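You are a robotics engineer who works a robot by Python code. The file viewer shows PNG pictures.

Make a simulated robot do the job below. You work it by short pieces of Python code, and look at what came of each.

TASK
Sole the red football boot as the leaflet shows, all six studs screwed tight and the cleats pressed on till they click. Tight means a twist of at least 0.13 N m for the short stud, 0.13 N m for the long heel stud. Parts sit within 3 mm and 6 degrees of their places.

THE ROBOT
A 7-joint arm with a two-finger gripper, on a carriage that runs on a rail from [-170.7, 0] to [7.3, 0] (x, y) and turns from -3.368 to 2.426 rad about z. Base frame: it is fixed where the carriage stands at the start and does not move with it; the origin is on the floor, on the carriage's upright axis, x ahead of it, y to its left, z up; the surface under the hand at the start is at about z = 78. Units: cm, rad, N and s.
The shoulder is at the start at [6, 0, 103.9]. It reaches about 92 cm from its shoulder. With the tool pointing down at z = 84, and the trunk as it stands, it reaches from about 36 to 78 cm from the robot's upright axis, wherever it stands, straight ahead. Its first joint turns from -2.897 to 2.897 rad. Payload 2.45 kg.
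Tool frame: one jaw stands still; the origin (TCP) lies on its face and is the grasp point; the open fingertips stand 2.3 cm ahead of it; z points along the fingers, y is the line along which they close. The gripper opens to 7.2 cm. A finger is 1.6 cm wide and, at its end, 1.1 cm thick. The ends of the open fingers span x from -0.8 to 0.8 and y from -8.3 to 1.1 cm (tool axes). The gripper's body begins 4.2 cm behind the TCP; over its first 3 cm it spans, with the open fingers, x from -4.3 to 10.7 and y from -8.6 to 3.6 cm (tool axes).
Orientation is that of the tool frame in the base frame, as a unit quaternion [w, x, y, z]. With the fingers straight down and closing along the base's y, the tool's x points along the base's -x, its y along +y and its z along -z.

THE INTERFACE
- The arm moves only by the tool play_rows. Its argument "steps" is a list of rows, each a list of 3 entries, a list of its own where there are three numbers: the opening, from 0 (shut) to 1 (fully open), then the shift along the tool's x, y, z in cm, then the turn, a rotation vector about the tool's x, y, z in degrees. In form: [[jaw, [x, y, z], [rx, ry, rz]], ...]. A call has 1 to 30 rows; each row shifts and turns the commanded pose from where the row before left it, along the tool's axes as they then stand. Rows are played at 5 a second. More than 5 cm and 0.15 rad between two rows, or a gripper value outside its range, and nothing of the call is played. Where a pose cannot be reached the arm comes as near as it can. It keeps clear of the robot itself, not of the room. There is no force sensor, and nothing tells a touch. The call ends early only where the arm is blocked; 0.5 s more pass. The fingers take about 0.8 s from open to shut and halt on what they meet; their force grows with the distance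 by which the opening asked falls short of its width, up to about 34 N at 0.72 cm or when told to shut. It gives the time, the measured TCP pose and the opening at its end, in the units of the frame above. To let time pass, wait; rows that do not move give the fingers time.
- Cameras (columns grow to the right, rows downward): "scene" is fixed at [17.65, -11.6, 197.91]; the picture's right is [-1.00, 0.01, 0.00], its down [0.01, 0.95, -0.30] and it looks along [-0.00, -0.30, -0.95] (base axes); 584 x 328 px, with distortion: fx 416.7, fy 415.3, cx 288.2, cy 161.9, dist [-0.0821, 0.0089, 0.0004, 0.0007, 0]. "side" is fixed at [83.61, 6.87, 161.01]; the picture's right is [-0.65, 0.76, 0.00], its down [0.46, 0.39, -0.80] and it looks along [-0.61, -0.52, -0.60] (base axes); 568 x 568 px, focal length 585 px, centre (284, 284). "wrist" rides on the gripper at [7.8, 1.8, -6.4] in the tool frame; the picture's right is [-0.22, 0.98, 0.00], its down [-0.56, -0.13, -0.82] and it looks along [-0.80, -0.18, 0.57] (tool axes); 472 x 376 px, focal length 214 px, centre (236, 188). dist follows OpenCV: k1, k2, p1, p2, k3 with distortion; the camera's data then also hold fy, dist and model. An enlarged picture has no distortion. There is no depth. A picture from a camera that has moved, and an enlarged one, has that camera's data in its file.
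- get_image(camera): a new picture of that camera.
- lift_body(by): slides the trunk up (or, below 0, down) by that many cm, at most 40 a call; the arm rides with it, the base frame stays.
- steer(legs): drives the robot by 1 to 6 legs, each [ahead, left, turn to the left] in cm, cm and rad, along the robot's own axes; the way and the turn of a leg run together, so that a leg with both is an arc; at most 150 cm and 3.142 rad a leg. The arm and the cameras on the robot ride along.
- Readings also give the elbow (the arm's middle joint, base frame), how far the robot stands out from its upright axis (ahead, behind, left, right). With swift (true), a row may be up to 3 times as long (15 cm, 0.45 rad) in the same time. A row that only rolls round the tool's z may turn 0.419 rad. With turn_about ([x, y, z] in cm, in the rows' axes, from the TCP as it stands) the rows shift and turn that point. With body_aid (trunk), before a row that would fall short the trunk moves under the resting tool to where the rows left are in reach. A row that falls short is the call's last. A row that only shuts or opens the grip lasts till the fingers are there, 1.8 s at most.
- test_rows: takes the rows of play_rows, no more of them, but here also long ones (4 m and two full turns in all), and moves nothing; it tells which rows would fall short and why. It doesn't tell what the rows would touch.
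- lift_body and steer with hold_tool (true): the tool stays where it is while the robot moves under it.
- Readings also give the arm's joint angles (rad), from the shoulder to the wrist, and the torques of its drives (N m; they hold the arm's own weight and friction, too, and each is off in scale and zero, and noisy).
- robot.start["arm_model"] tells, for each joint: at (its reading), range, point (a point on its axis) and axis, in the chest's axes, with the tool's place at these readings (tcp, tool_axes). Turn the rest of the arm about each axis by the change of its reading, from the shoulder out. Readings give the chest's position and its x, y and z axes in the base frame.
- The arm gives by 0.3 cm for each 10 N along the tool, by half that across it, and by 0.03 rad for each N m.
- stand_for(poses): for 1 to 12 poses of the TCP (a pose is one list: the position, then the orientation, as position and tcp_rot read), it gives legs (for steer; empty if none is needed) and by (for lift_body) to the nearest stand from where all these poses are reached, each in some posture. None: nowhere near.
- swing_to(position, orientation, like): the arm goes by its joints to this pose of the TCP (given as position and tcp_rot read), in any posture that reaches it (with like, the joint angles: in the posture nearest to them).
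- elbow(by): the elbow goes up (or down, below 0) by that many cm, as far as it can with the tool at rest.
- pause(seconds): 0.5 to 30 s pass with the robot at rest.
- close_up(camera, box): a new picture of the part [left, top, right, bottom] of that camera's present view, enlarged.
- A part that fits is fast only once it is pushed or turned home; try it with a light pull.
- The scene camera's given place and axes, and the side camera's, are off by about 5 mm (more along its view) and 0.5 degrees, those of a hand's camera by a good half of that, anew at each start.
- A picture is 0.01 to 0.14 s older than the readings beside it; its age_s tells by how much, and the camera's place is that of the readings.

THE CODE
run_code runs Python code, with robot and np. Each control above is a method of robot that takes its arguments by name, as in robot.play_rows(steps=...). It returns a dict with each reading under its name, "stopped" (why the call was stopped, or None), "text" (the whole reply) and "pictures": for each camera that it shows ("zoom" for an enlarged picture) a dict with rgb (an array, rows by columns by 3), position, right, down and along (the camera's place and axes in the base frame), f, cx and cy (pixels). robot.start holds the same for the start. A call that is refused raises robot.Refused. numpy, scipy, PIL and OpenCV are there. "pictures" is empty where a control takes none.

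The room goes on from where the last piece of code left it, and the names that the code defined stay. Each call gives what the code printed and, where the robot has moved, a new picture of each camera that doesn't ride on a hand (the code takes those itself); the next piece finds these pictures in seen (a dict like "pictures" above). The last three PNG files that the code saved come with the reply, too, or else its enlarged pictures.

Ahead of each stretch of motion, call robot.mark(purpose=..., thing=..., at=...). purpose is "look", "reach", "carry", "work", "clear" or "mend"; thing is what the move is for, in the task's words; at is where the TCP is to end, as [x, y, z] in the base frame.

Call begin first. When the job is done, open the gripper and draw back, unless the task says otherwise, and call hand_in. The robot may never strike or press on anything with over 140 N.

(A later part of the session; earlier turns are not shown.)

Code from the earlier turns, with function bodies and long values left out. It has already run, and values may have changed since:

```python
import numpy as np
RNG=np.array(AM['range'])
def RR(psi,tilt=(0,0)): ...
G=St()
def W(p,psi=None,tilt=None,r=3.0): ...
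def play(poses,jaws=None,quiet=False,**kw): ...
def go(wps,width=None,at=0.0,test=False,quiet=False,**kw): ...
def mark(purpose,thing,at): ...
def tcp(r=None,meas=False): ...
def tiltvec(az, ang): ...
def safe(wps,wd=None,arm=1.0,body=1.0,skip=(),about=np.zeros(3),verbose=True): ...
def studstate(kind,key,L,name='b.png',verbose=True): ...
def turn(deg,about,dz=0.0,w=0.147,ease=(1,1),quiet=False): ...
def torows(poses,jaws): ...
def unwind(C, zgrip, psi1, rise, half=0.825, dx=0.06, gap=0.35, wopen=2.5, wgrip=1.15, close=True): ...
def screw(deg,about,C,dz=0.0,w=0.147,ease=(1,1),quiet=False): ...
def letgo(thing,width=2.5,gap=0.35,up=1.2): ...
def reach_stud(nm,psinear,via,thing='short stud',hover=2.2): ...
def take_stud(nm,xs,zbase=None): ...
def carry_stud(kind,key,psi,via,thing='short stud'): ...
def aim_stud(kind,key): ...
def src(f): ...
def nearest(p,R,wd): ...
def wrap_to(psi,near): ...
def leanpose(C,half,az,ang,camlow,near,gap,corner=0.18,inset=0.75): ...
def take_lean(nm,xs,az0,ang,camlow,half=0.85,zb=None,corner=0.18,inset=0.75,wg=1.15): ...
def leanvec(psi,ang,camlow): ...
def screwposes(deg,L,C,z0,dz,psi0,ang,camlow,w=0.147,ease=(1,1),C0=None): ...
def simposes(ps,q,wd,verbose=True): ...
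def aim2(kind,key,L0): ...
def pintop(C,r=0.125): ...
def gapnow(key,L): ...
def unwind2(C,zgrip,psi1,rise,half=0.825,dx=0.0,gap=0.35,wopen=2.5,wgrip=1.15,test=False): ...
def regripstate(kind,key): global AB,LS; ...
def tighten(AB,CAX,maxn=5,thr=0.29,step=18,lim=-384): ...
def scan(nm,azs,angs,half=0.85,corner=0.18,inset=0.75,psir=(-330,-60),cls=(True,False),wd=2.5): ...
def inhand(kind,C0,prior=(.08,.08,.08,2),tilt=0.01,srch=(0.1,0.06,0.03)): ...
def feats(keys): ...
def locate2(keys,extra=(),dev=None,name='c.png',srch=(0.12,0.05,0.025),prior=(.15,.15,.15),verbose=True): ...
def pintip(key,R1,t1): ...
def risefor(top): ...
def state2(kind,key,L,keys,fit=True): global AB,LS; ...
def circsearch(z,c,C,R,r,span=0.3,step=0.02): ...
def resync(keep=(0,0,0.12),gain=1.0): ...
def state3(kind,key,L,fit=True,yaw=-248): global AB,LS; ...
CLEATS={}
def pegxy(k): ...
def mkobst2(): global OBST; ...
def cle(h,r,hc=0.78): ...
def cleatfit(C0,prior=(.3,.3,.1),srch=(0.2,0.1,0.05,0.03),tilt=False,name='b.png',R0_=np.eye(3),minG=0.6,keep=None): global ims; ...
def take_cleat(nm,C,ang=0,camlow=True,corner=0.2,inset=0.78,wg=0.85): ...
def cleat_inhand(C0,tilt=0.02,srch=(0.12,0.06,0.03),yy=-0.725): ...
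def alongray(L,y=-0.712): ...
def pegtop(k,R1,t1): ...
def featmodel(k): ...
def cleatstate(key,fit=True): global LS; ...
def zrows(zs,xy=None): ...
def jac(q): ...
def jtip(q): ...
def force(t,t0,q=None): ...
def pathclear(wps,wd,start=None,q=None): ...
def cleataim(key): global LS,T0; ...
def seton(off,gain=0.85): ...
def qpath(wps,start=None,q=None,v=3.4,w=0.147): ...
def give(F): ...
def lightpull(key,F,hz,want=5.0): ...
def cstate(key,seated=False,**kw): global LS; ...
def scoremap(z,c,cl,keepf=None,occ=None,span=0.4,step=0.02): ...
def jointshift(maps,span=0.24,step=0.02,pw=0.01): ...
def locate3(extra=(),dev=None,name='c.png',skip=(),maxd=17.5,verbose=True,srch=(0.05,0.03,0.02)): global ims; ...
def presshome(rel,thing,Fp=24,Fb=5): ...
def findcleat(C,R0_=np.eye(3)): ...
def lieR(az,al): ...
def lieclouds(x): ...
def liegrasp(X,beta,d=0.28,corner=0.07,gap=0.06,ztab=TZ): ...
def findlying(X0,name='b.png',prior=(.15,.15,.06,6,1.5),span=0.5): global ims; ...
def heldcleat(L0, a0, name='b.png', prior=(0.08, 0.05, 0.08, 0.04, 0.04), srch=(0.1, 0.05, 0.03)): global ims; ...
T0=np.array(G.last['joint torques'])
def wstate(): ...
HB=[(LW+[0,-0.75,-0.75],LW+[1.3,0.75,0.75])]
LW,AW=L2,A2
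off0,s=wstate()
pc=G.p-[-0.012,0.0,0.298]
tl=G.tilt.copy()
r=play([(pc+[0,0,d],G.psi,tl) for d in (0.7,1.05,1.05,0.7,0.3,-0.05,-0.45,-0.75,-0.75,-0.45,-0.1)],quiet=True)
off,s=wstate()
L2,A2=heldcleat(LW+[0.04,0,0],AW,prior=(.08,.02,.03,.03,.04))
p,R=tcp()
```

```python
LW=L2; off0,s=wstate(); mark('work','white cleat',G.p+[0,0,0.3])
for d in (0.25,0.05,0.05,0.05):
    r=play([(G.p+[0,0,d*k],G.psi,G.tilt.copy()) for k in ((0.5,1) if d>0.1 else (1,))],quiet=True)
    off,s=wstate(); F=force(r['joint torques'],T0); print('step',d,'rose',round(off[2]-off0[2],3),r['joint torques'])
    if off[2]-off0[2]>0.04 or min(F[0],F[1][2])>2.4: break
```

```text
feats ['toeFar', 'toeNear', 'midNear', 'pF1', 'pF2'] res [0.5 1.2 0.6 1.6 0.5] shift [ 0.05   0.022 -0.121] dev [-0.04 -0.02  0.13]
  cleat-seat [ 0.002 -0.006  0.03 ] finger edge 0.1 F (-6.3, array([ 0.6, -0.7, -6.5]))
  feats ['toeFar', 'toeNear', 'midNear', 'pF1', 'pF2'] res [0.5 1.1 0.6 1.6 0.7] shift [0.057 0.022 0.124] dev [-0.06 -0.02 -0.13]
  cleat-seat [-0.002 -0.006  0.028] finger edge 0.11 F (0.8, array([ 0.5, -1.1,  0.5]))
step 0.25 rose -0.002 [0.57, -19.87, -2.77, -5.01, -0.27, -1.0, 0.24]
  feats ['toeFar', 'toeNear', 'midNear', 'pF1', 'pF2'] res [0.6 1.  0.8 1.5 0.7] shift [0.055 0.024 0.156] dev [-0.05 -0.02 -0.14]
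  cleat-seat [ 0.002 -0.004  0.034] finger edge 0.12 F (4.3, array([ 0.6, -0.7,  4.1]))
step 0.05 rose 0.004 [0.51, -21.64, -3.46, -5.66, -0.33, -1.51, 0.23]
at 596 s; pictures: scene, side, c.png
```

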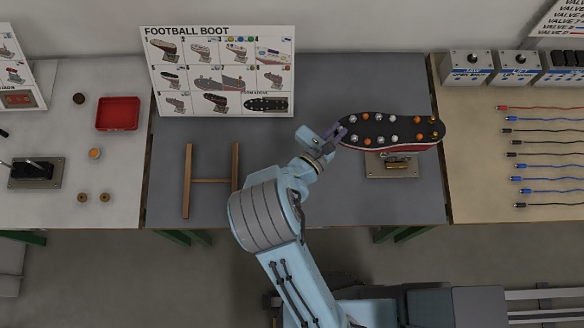

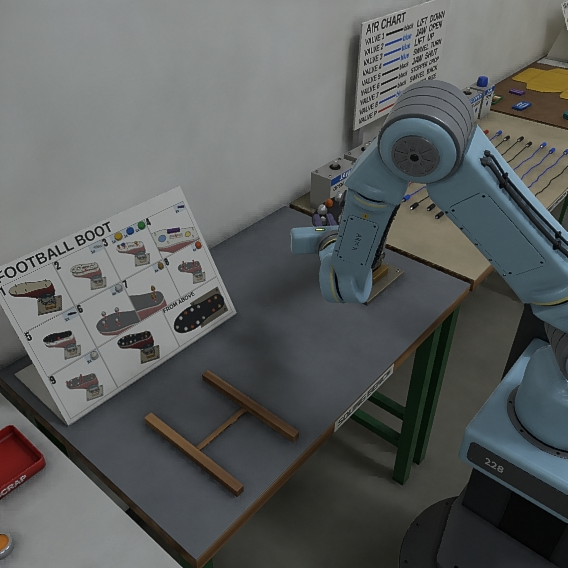

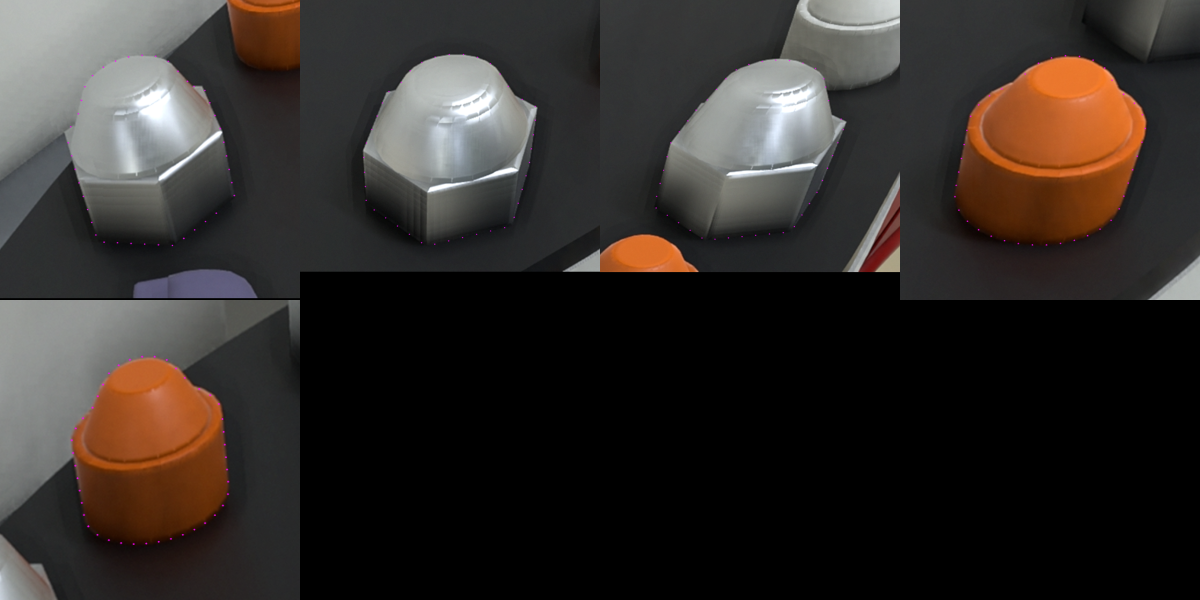

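```python
print(G.p, G.psi, G.tilt, G.jaw)
print(tcp())
```

```text
[  4.286 -49.75  103.223] 47.0 [-65.164  60.766] 0.09722222222222221
(array([  4.286, -49.75 , 103.223]), array([[-0.009, -0.731, -0.683],
       [-0.009,  0.683, -0.731],
       [ 1.   , -0.001, -0.013]]))
at 596 s; pictures: none, as the robot has not moved
```

```python
R=RR(G.psi,G.tilt)
p0=G.p.copy()
p1=p0+[0,0,-0.13]
p2=p1+R[:,1]*0.10
p3=p1+R[:,1]*0.35+[0,0,0.08]
mark('clear','white cleat',p3)
r=play([(p1,G.psi,G.tilt),(p2,G.psi,G.tilt),(p3,G.psi,G.tilt)],[G.jaw,2.4/7.2,2.4/7.2])
print(force(G.last['joint torques'],T0))
p,R=tcp(); R1,t1=locate3(HB,skip=['pT']); s=pegtop('pT',R1,t1)-[0,0,0.5]
print(cleatfit(s,prior=(.06,.06,.1),tilt=0.05,srch=(0.12,0.06,0.03)))
```

```text
t 596.9 pos [  3.92 -49.69 103.15] err [-0.11 -0.18 -0.02] rot err [-0.07  0.07  0.  ] w 2.39 stopped None
   q [0.983, 0.677, -0.387, 2.288, 1.497, -1.478, -2.78] tq [0.63, -19.65, -3.21, -4.39, -0.17, -0.97, 0.29] elbow [20.48, -24.0, 133.34] chest [-0.03, 0.12, 103.97]
(0.4, array([0.1, 0.1, 0.5]))
   {'toeFar': array([0.005, 0.003]), 'toeNear': array([ 0.017, -0.006]), 'midNear': array([0.017, 0.005]), 'pF1': array([-0.008, -0.002]), 'pF2': array([-0.006, -0.007])}
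  feats ['toeFar', 'toeNear', 'midNear', 'pF1', 'pF2'] res [0.4 1.  0.6 1.5 0.5] shift [0.063 0.154 0.037] dev [-0.06 -0.16 -0.04]
  fit [  3.632 -51.308 102.211  -0.039   0.019] med 0.11 [(26, 40)]
[  3.632 -51.308 102.211  -0.039   0.019]
at 597 s; pictures: scene, side, c.png, b.png
```

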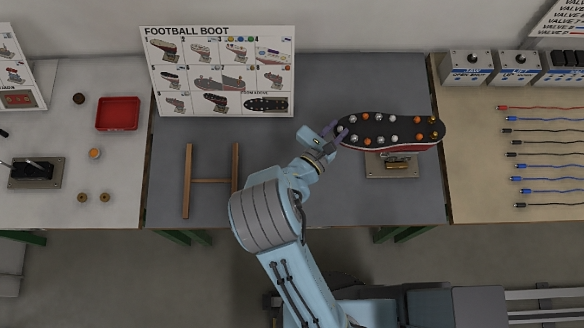

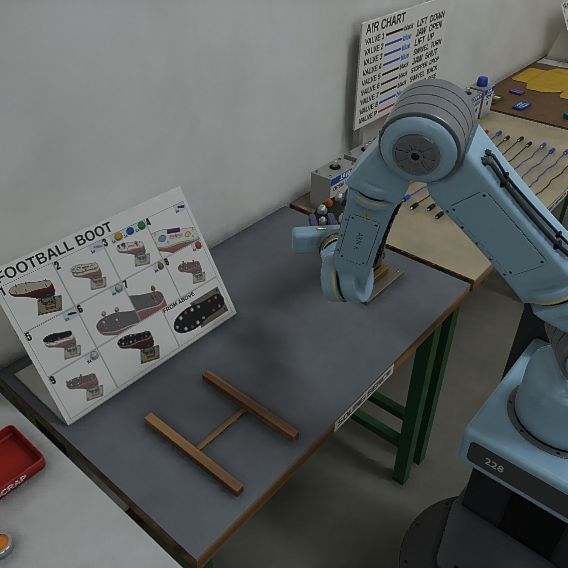

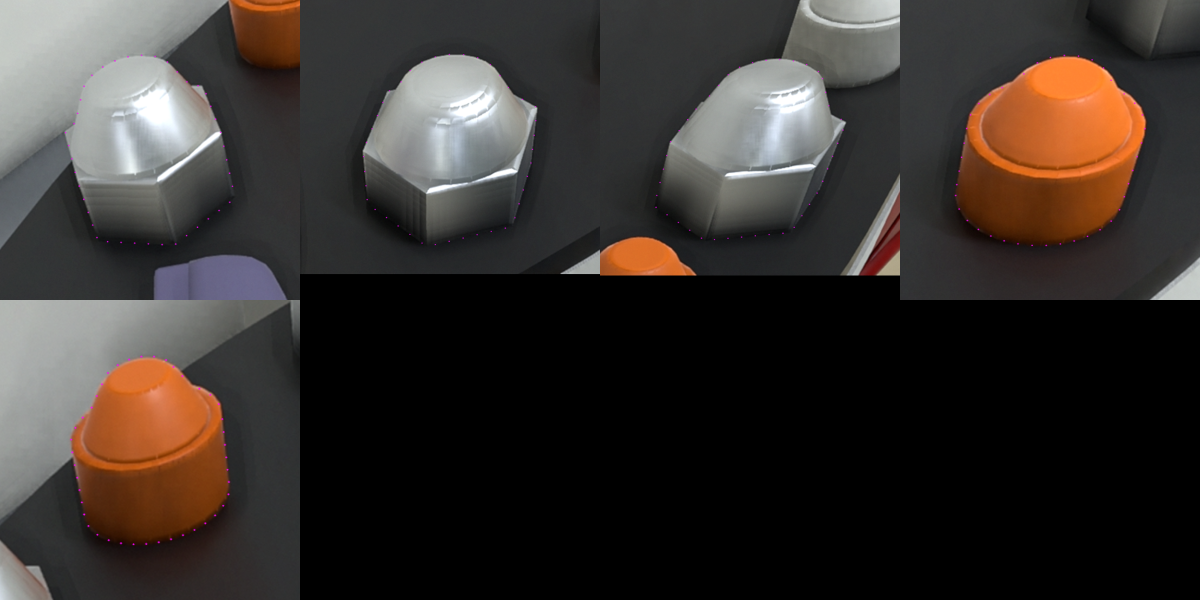

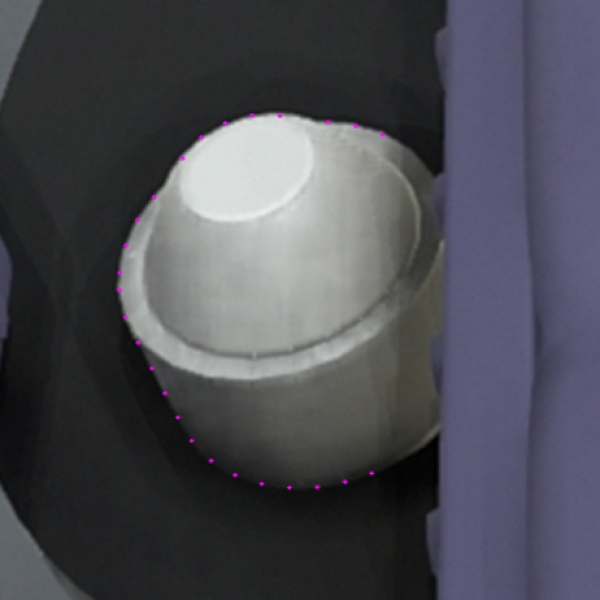

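```python
print('seat',s, 'gap', np.array([3.632,-51.308,102.211])-s)
CLEATS['pT']='w'; SKIPPEG=None; mkobst2()
R=RR(G.psi,G.tilt); p0=G.p.copy()
back=-R[:,2].copy(); back[2]=0
a=p0+back*2.5+[0,0,1.2]
b=p0+back*4+[7,0,7]
for ang in (89.1,75,60):
    wps=[W(a,G.psi,G.tilt,1.5),W(b+[3,0,4],G.psi,tiltvec(47,ang))]
    try: safe(wps)
    except Exception as e: print(ang,e)
print(b+[3,0,4])
```

```text
seat [  3.636 -51.313 102.174] gap [-0.004  0.005  0.037]
  n 12 {'body': (5.1, 0), 'fing': (0.5, 0)} q [ 0.71  0.43 -0.31  2.16  1.9  -1.57 -3.22] lim [ 1.91  1.41  2.18  0.24  0.96  1.29 -0.22]
   parts {}
89.1 too close
  n 12 {'body': (5.1, 0), 'fing': (0.5, 0)} q [ 0.79  0.34 -0.23  2.11  1.98 -1.36 -3.49] lim [ 1.91  1.41  2.18  0.24  0.88  1.37 -0.49]
   parts {}
75 too close
  n 12 {'body': (5.1, 0), 'fing': (0.5, 0)} q [ 0.89  0.27 -0.16  2.03  2.17 -1.17 -3.82] lim [ 1.91  1.41  2.18  0.24  0.69  1.37 -0.82]
   parts {}
60 too close
[ 16.757 -46.586 114.173]
at 597 s; pictures: none, as the robot has not moved
```

```python
for d,psi,ang in [([0,0,10],47,89.1),([1,3,11],47,89.1),([0,4,12],47,89.1),([2,3,12],40,89.1),([2,3,12],55,89.1),([2,3,12],47,95),([4,4,12],35,89.1),([4,4,12],60,89.1),([-2,4,12],47,89.1)]:
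    a=p0+back*1.0+[0,0,2.2]
    wps=[W(a,G.psi,G.tilt,1.5),W(p0+d,psi,tiltvec(psi,ang))]
    print(d,psi,ang)
    try: safe(wps)
    except Exception as e: print('   ',e)
```

```text
[0, 0, 10] 47 89.1
  n 7 {'flange': (5.5, 0), 'body': (4.4, 0), 'fing': (0.7, 0)} q [ 0.97  0.41 -0.39  2.26  1.5  -1.39 -3.12] lim [ 1.89  1.43  2.18  0.26  1.35  1.39 -0.11]
   parts {}
    too close
[1, 3, 11] 47 89.1
  n 8 {'flange': (5.5, 0), 'body': (4.4, 0), 'fing': (0.7, 0)} q [ 0.91  0.34 -0.39  2.33  1.56 -1.44 -3.12] lim [ 1.9   1.43  2.18  0.24  1.3   1.39 -0.11]
   parts {}
    too close
[0, 4, 12] 47 89.1
  n 9 {'flange': (5.5, 0), 'body': (4.4, 0), 'fing': (0.7, 0)} q [ 0.92  0.3  -0.39  2.36  1.54 -1.44 -3.13] lim [ 1.9   1.43  2.17  0.21  1.32  1.39 -0.13]
   parts {}
    too close
[2, 3, 12] 40 89.1
  n 9 {'flange': (5.5, 0), 'body': (4.4, 0), 'fing': (0.7, 0)} q [ 0.86  0.36 -0.39  2.24  1.77 -1.49 -3.21] lim [ 1.9   1.43  2.17  0.26  1.09  1.37 -0.21]
   parts {}
    too close
[2, 3, 12] 55 89.1
  n 9 {'flange': (5.5, 0), 'body': (4.4, 0), 'fing': (0.7, 0)} q [ 0.93  0.28 -0.37  2.37  1.39 -1.39 -3.1 ] lim [ 1.9   1.43  2.18  0.19  1.35  1.39 -0.1 ]
   parts {}
    too close
[2, 3, 12] 47 95
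  n 9 {'flange': (5.5, 0), 'body': (4.4, 0), 'fing': (0.7, 0)} q [ 0.87  0.37 -0.42  2.32  1.59 -1.56 -3.04] lim [ 1.9   1.43  2.15  0.24  1.27  1.3  -0.03]
   parts {}
    too close
[4, 4, 12] 35 89.1
  n 9 {'flange': (5.5, 0), 'body': (4.4, 0), 'fing': (0.7, 0)} q [ 0.8   0.39 -0.4   2.2   1.95 -1.58 -3.23] lim [ 1.9   1.43  2.17  0.26  0.91  1.28 -0.23]
   parts {}
    too close
[4, 4, 12] 60 89.1
  n 9 {'flange': (5.5, 0), 'body': (4.4, 0), 'fing': (0.7, 0)} q [ 0.91  0.25 -0.34  2.42  1.34 -1.4  -3.07] lim [ 1.9   1.43  2.18  0.15  1.35  1.39 -0.07]
   parts {}
    too close
[-2, 4, 12] 47 89.1
  n 9 {'flange': (5.5, 0), 'body': (4.4, 0), 'fing': (0.7, 0)} q [ 0.96  0.29 -0.41  2.37  1.47 -1.41 -3.11] lim [ 1.9   1.43  2.16  0.19  1.35  1.39 -0.11]
   parts {}
    too close
at 597 s; pictures: none, as the robot has not moved
```

```python
for d,psi,ang in [([9,9,2.5],47,89.1),([8,10,3],47,89.1),([10,8,3],55,89.1),([10,8,3],60,89.1),([6,11,3],47,89.1),([12,6,3],60,89.1),([10,7,4],60,93)]:
    a=p0+back*2.2+[0,0,1.2]
    wps=[W(a,G.psi,G.tilt,1.5),W(p0+d,psi,tiltvec(psi,ang))]
    print(d,psi,ang)
    try: safe(wps)
    except Exception as e: print('   ',e)
print(RNG)
```

```text
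[9, 9, 2.5] 47 89.1
  n 9 {'body': (5.1, 0), 'fing': (0.5, 0)} q [ 0.67  0.55 -0.34  2.43  1.87 -1.61 -2.81] lim [1.91 1.41 2.18 0.14 0.99 1.25 0.19]
   parts {}
[8, 10, 3] 47 89.1
  n 9 {'body': (5.1, 0), 'fing': (0.5, 0)} q [ 0.67  0.52 -0.35  2.47  1.86 -1.62 -2.79] lim [1.91 1.41 2.18 0.09 1.   1.25 0.2 ]
   parts {}
[10, 8, 3] 55 89.1
  n 9 {'body': (5.1, 0), 'fing': (0.5, 0)} q [ 0.7   0.52 -0.32  2.46  1.71 -1.61 -2.78] lim [1.91 1.41 2.18 0.1  1.15 1.26 0.2 ]
   parts {}
[10, 8, 3] 60 89.1
  n 9 {'body': (5.1, 0), 'fing': (0.5, 0)} q [ 0.72  0.51 -0.32  2.51  1.6  -1.62 -2.72] lim [1.91 1.41 2.18 0.06 1.26 1.25 0.2 ]
   parts {}
[6, 11, 3] 47 89.1
  n 9 {'body': (5.1, 0), 'fing': (0.5, 0)} q [ 0.69  0.51 -0.36  2.53  1.82 -1.62 -2.74] lim [1.91 1.41 2.18 0.03 1.04 1.24 0.21]
   parts {}
[12, 6, 3] 60 89.1
  n 10 {'body': (5.0, 0), 'fing': (0.5, 0)} q [ 0.72  0.53 -0.3   2.42  1.62 -1.59 -2.8 ] lim [1.91 1.41 2.18 0.15 1.25 1.28 0.2 ]
   parts {}
[10, 7, 4] 60 93
  n 9 {'body': (5.1, 0), 'fing': (0.5, 0)} q [ 0.71  0.53 -0.35  2.48  1.6  -1.67 -2.7 ] lim [1.91 1.41 2.18 0.08 1.26 1.19 0.21]
   parts {}
[[-2.862  2.862]
 [-1.466  2.059]
 [-2.566  2.566]
 [ 0.035  2.566]
 [-2.862  2.862]
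 [-2.862  2.862]
 [-3.002  3.002]]
at 597 s; pictures: none, as the robot has not moved
```

```python
a=p0+back*2.2+[0,0,1.3]
e=p0+[11,8,3.5]
wps=[W(a,G.psi,G.tilt,1.5),W(e,52,tiltvec(52,90))]
safe(wps)
go(wps,test=True)
mark('clear','white cleat',e)
r=go(wps,width=4.0,at=0.5)
z1=robot.close_up(camera='scene',box=[325,95,455,175])
z2=robot.get_image(camera='wrist')
from PIL import Image
Image.fromarray(z1['pictures']['zoom']['rgb']).save('a.png')
Image.fromarray(z2['pictures']['wrist']['rgb']).resize((944,752)).save('b.png')
z3=robot.close_up(camera='scene',box=[140,20,300,120])
Image.fromarray(z3['pictures']['zoom']['rgb']).save('c.png')
```

```text
n 10 {'body': (5.0, 0), 'fing': (0.5, 0)} q [ 0.66  0.53 -0.32  2.41  1.81 -1.62 -2.83] lim [1.91 1.41 2.18 0.15 1.05 1.24 0.17]
   parts {}
6 every row is in reach
t 598.5 pos [ 15.05 -41.55 106.53] err [ 0.02 -0.04 -0.14] rot err [0.   0.18 0.26] w 4.02 stopped None
   q [0.654, 0.536, -0.335, 2.412, 1.806, -1.616, -2.829] tq [0.6, -16.13, -2.39, -4.66, -0.18, -1.01, 0.27] elbow [24.25, -15.43, 136.8] chest [-0.01, 0.11, 103.91]
at 599 s; pictures: scene, side, a.png, b.png, c.png
```

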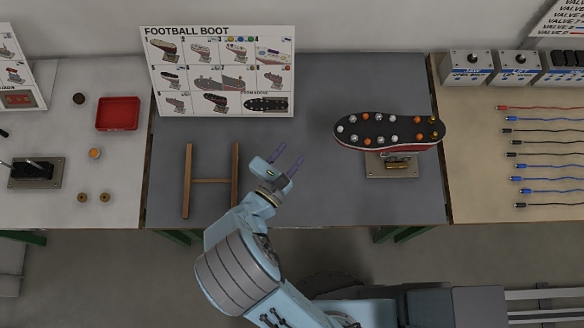

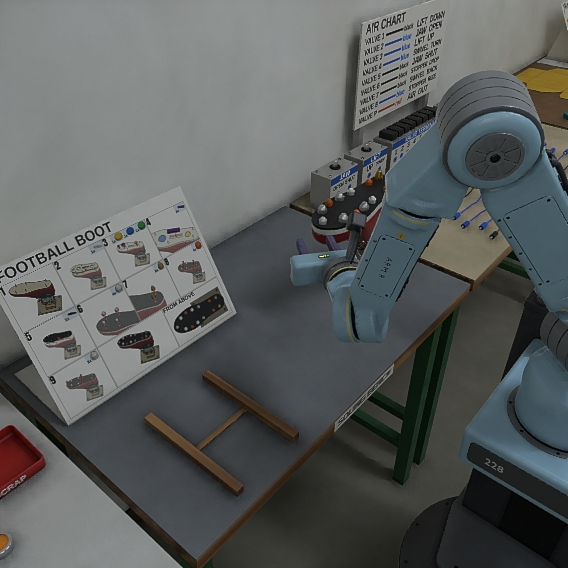

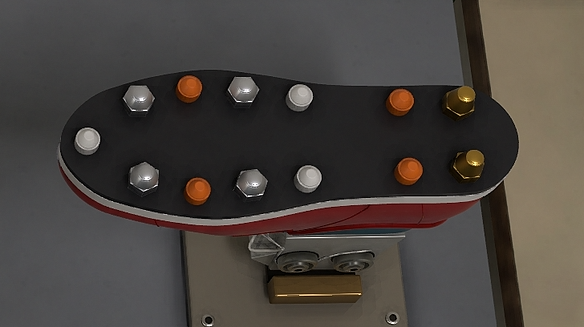

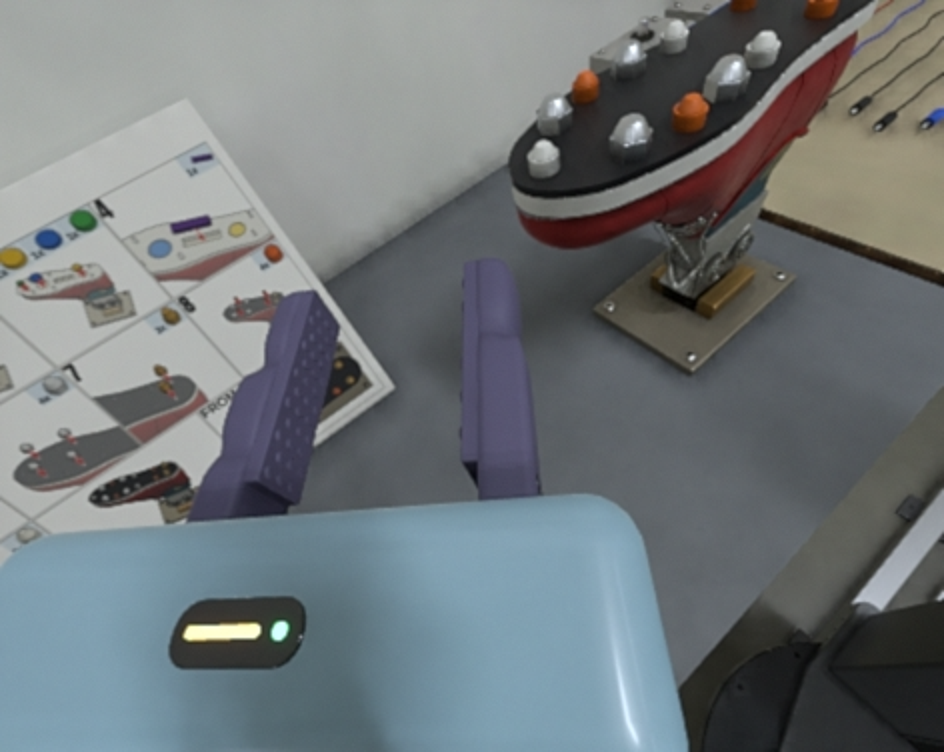

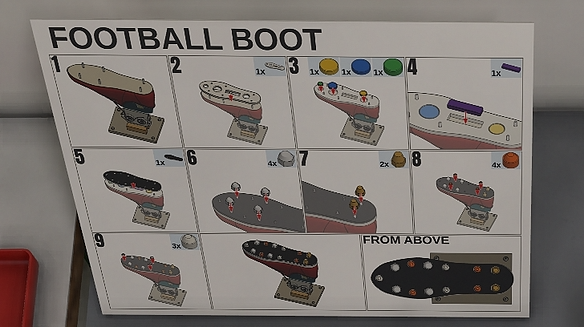

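```python
z3=robot.close_up(camera='scene',box=[236,88,296,120])
Image.fromarray(z3['pictures']['zoom']['rgb']).save('c.png')
s0=robot.start['pictures']['scene']['rgb']; s1=robot.get_image(camera='scene')['pictures']['scene']['rgb']
Image.fromarray(np.vstack([s0,s1])).resize((1168,1312),Image.LANCZOS).save('a.png')
z=robot.close_up(camera='side',box=[295,160,395,260]); Image.fromarray(z['pictures']['zoom']['rgb']).save('b.png')
```

```text
at 599 s; pictures: c.png, a.png, b.png
```

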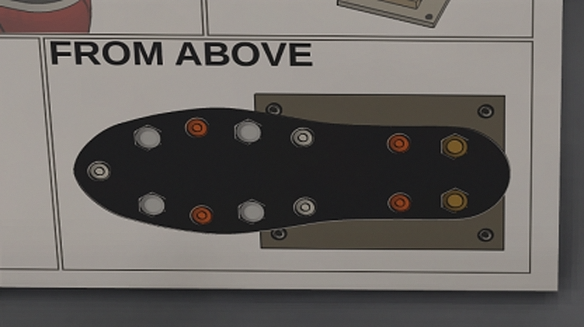

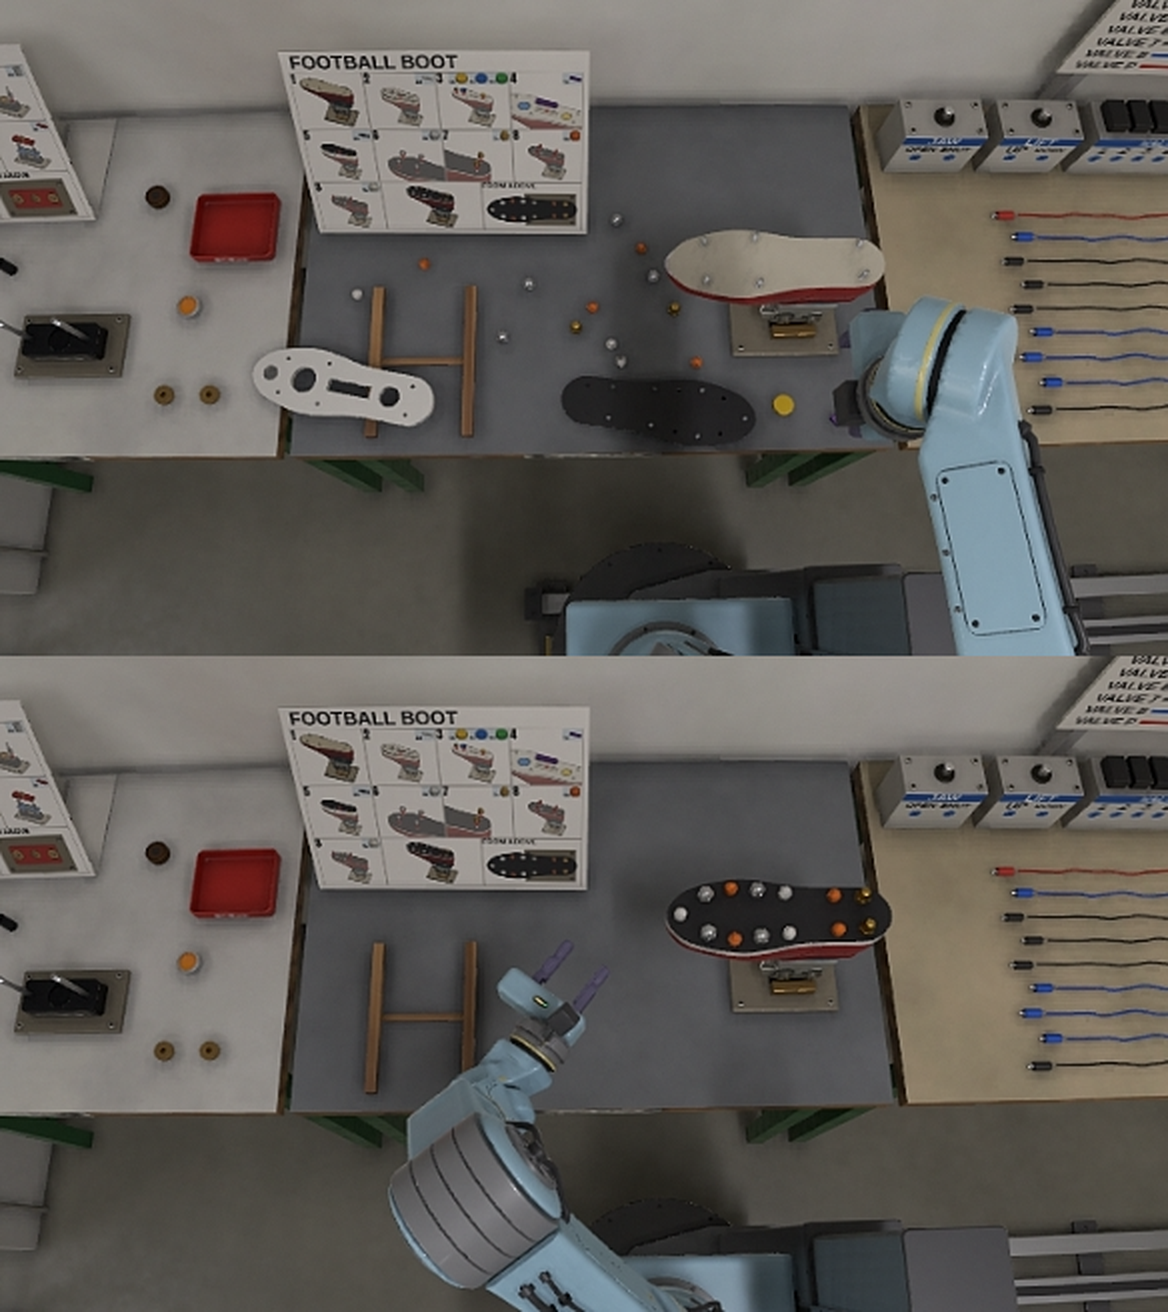

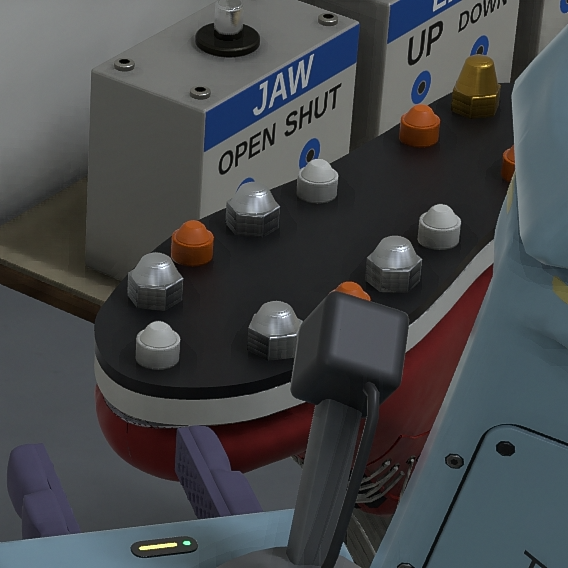

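Request:
hand_in()

```text
Handed in.
```

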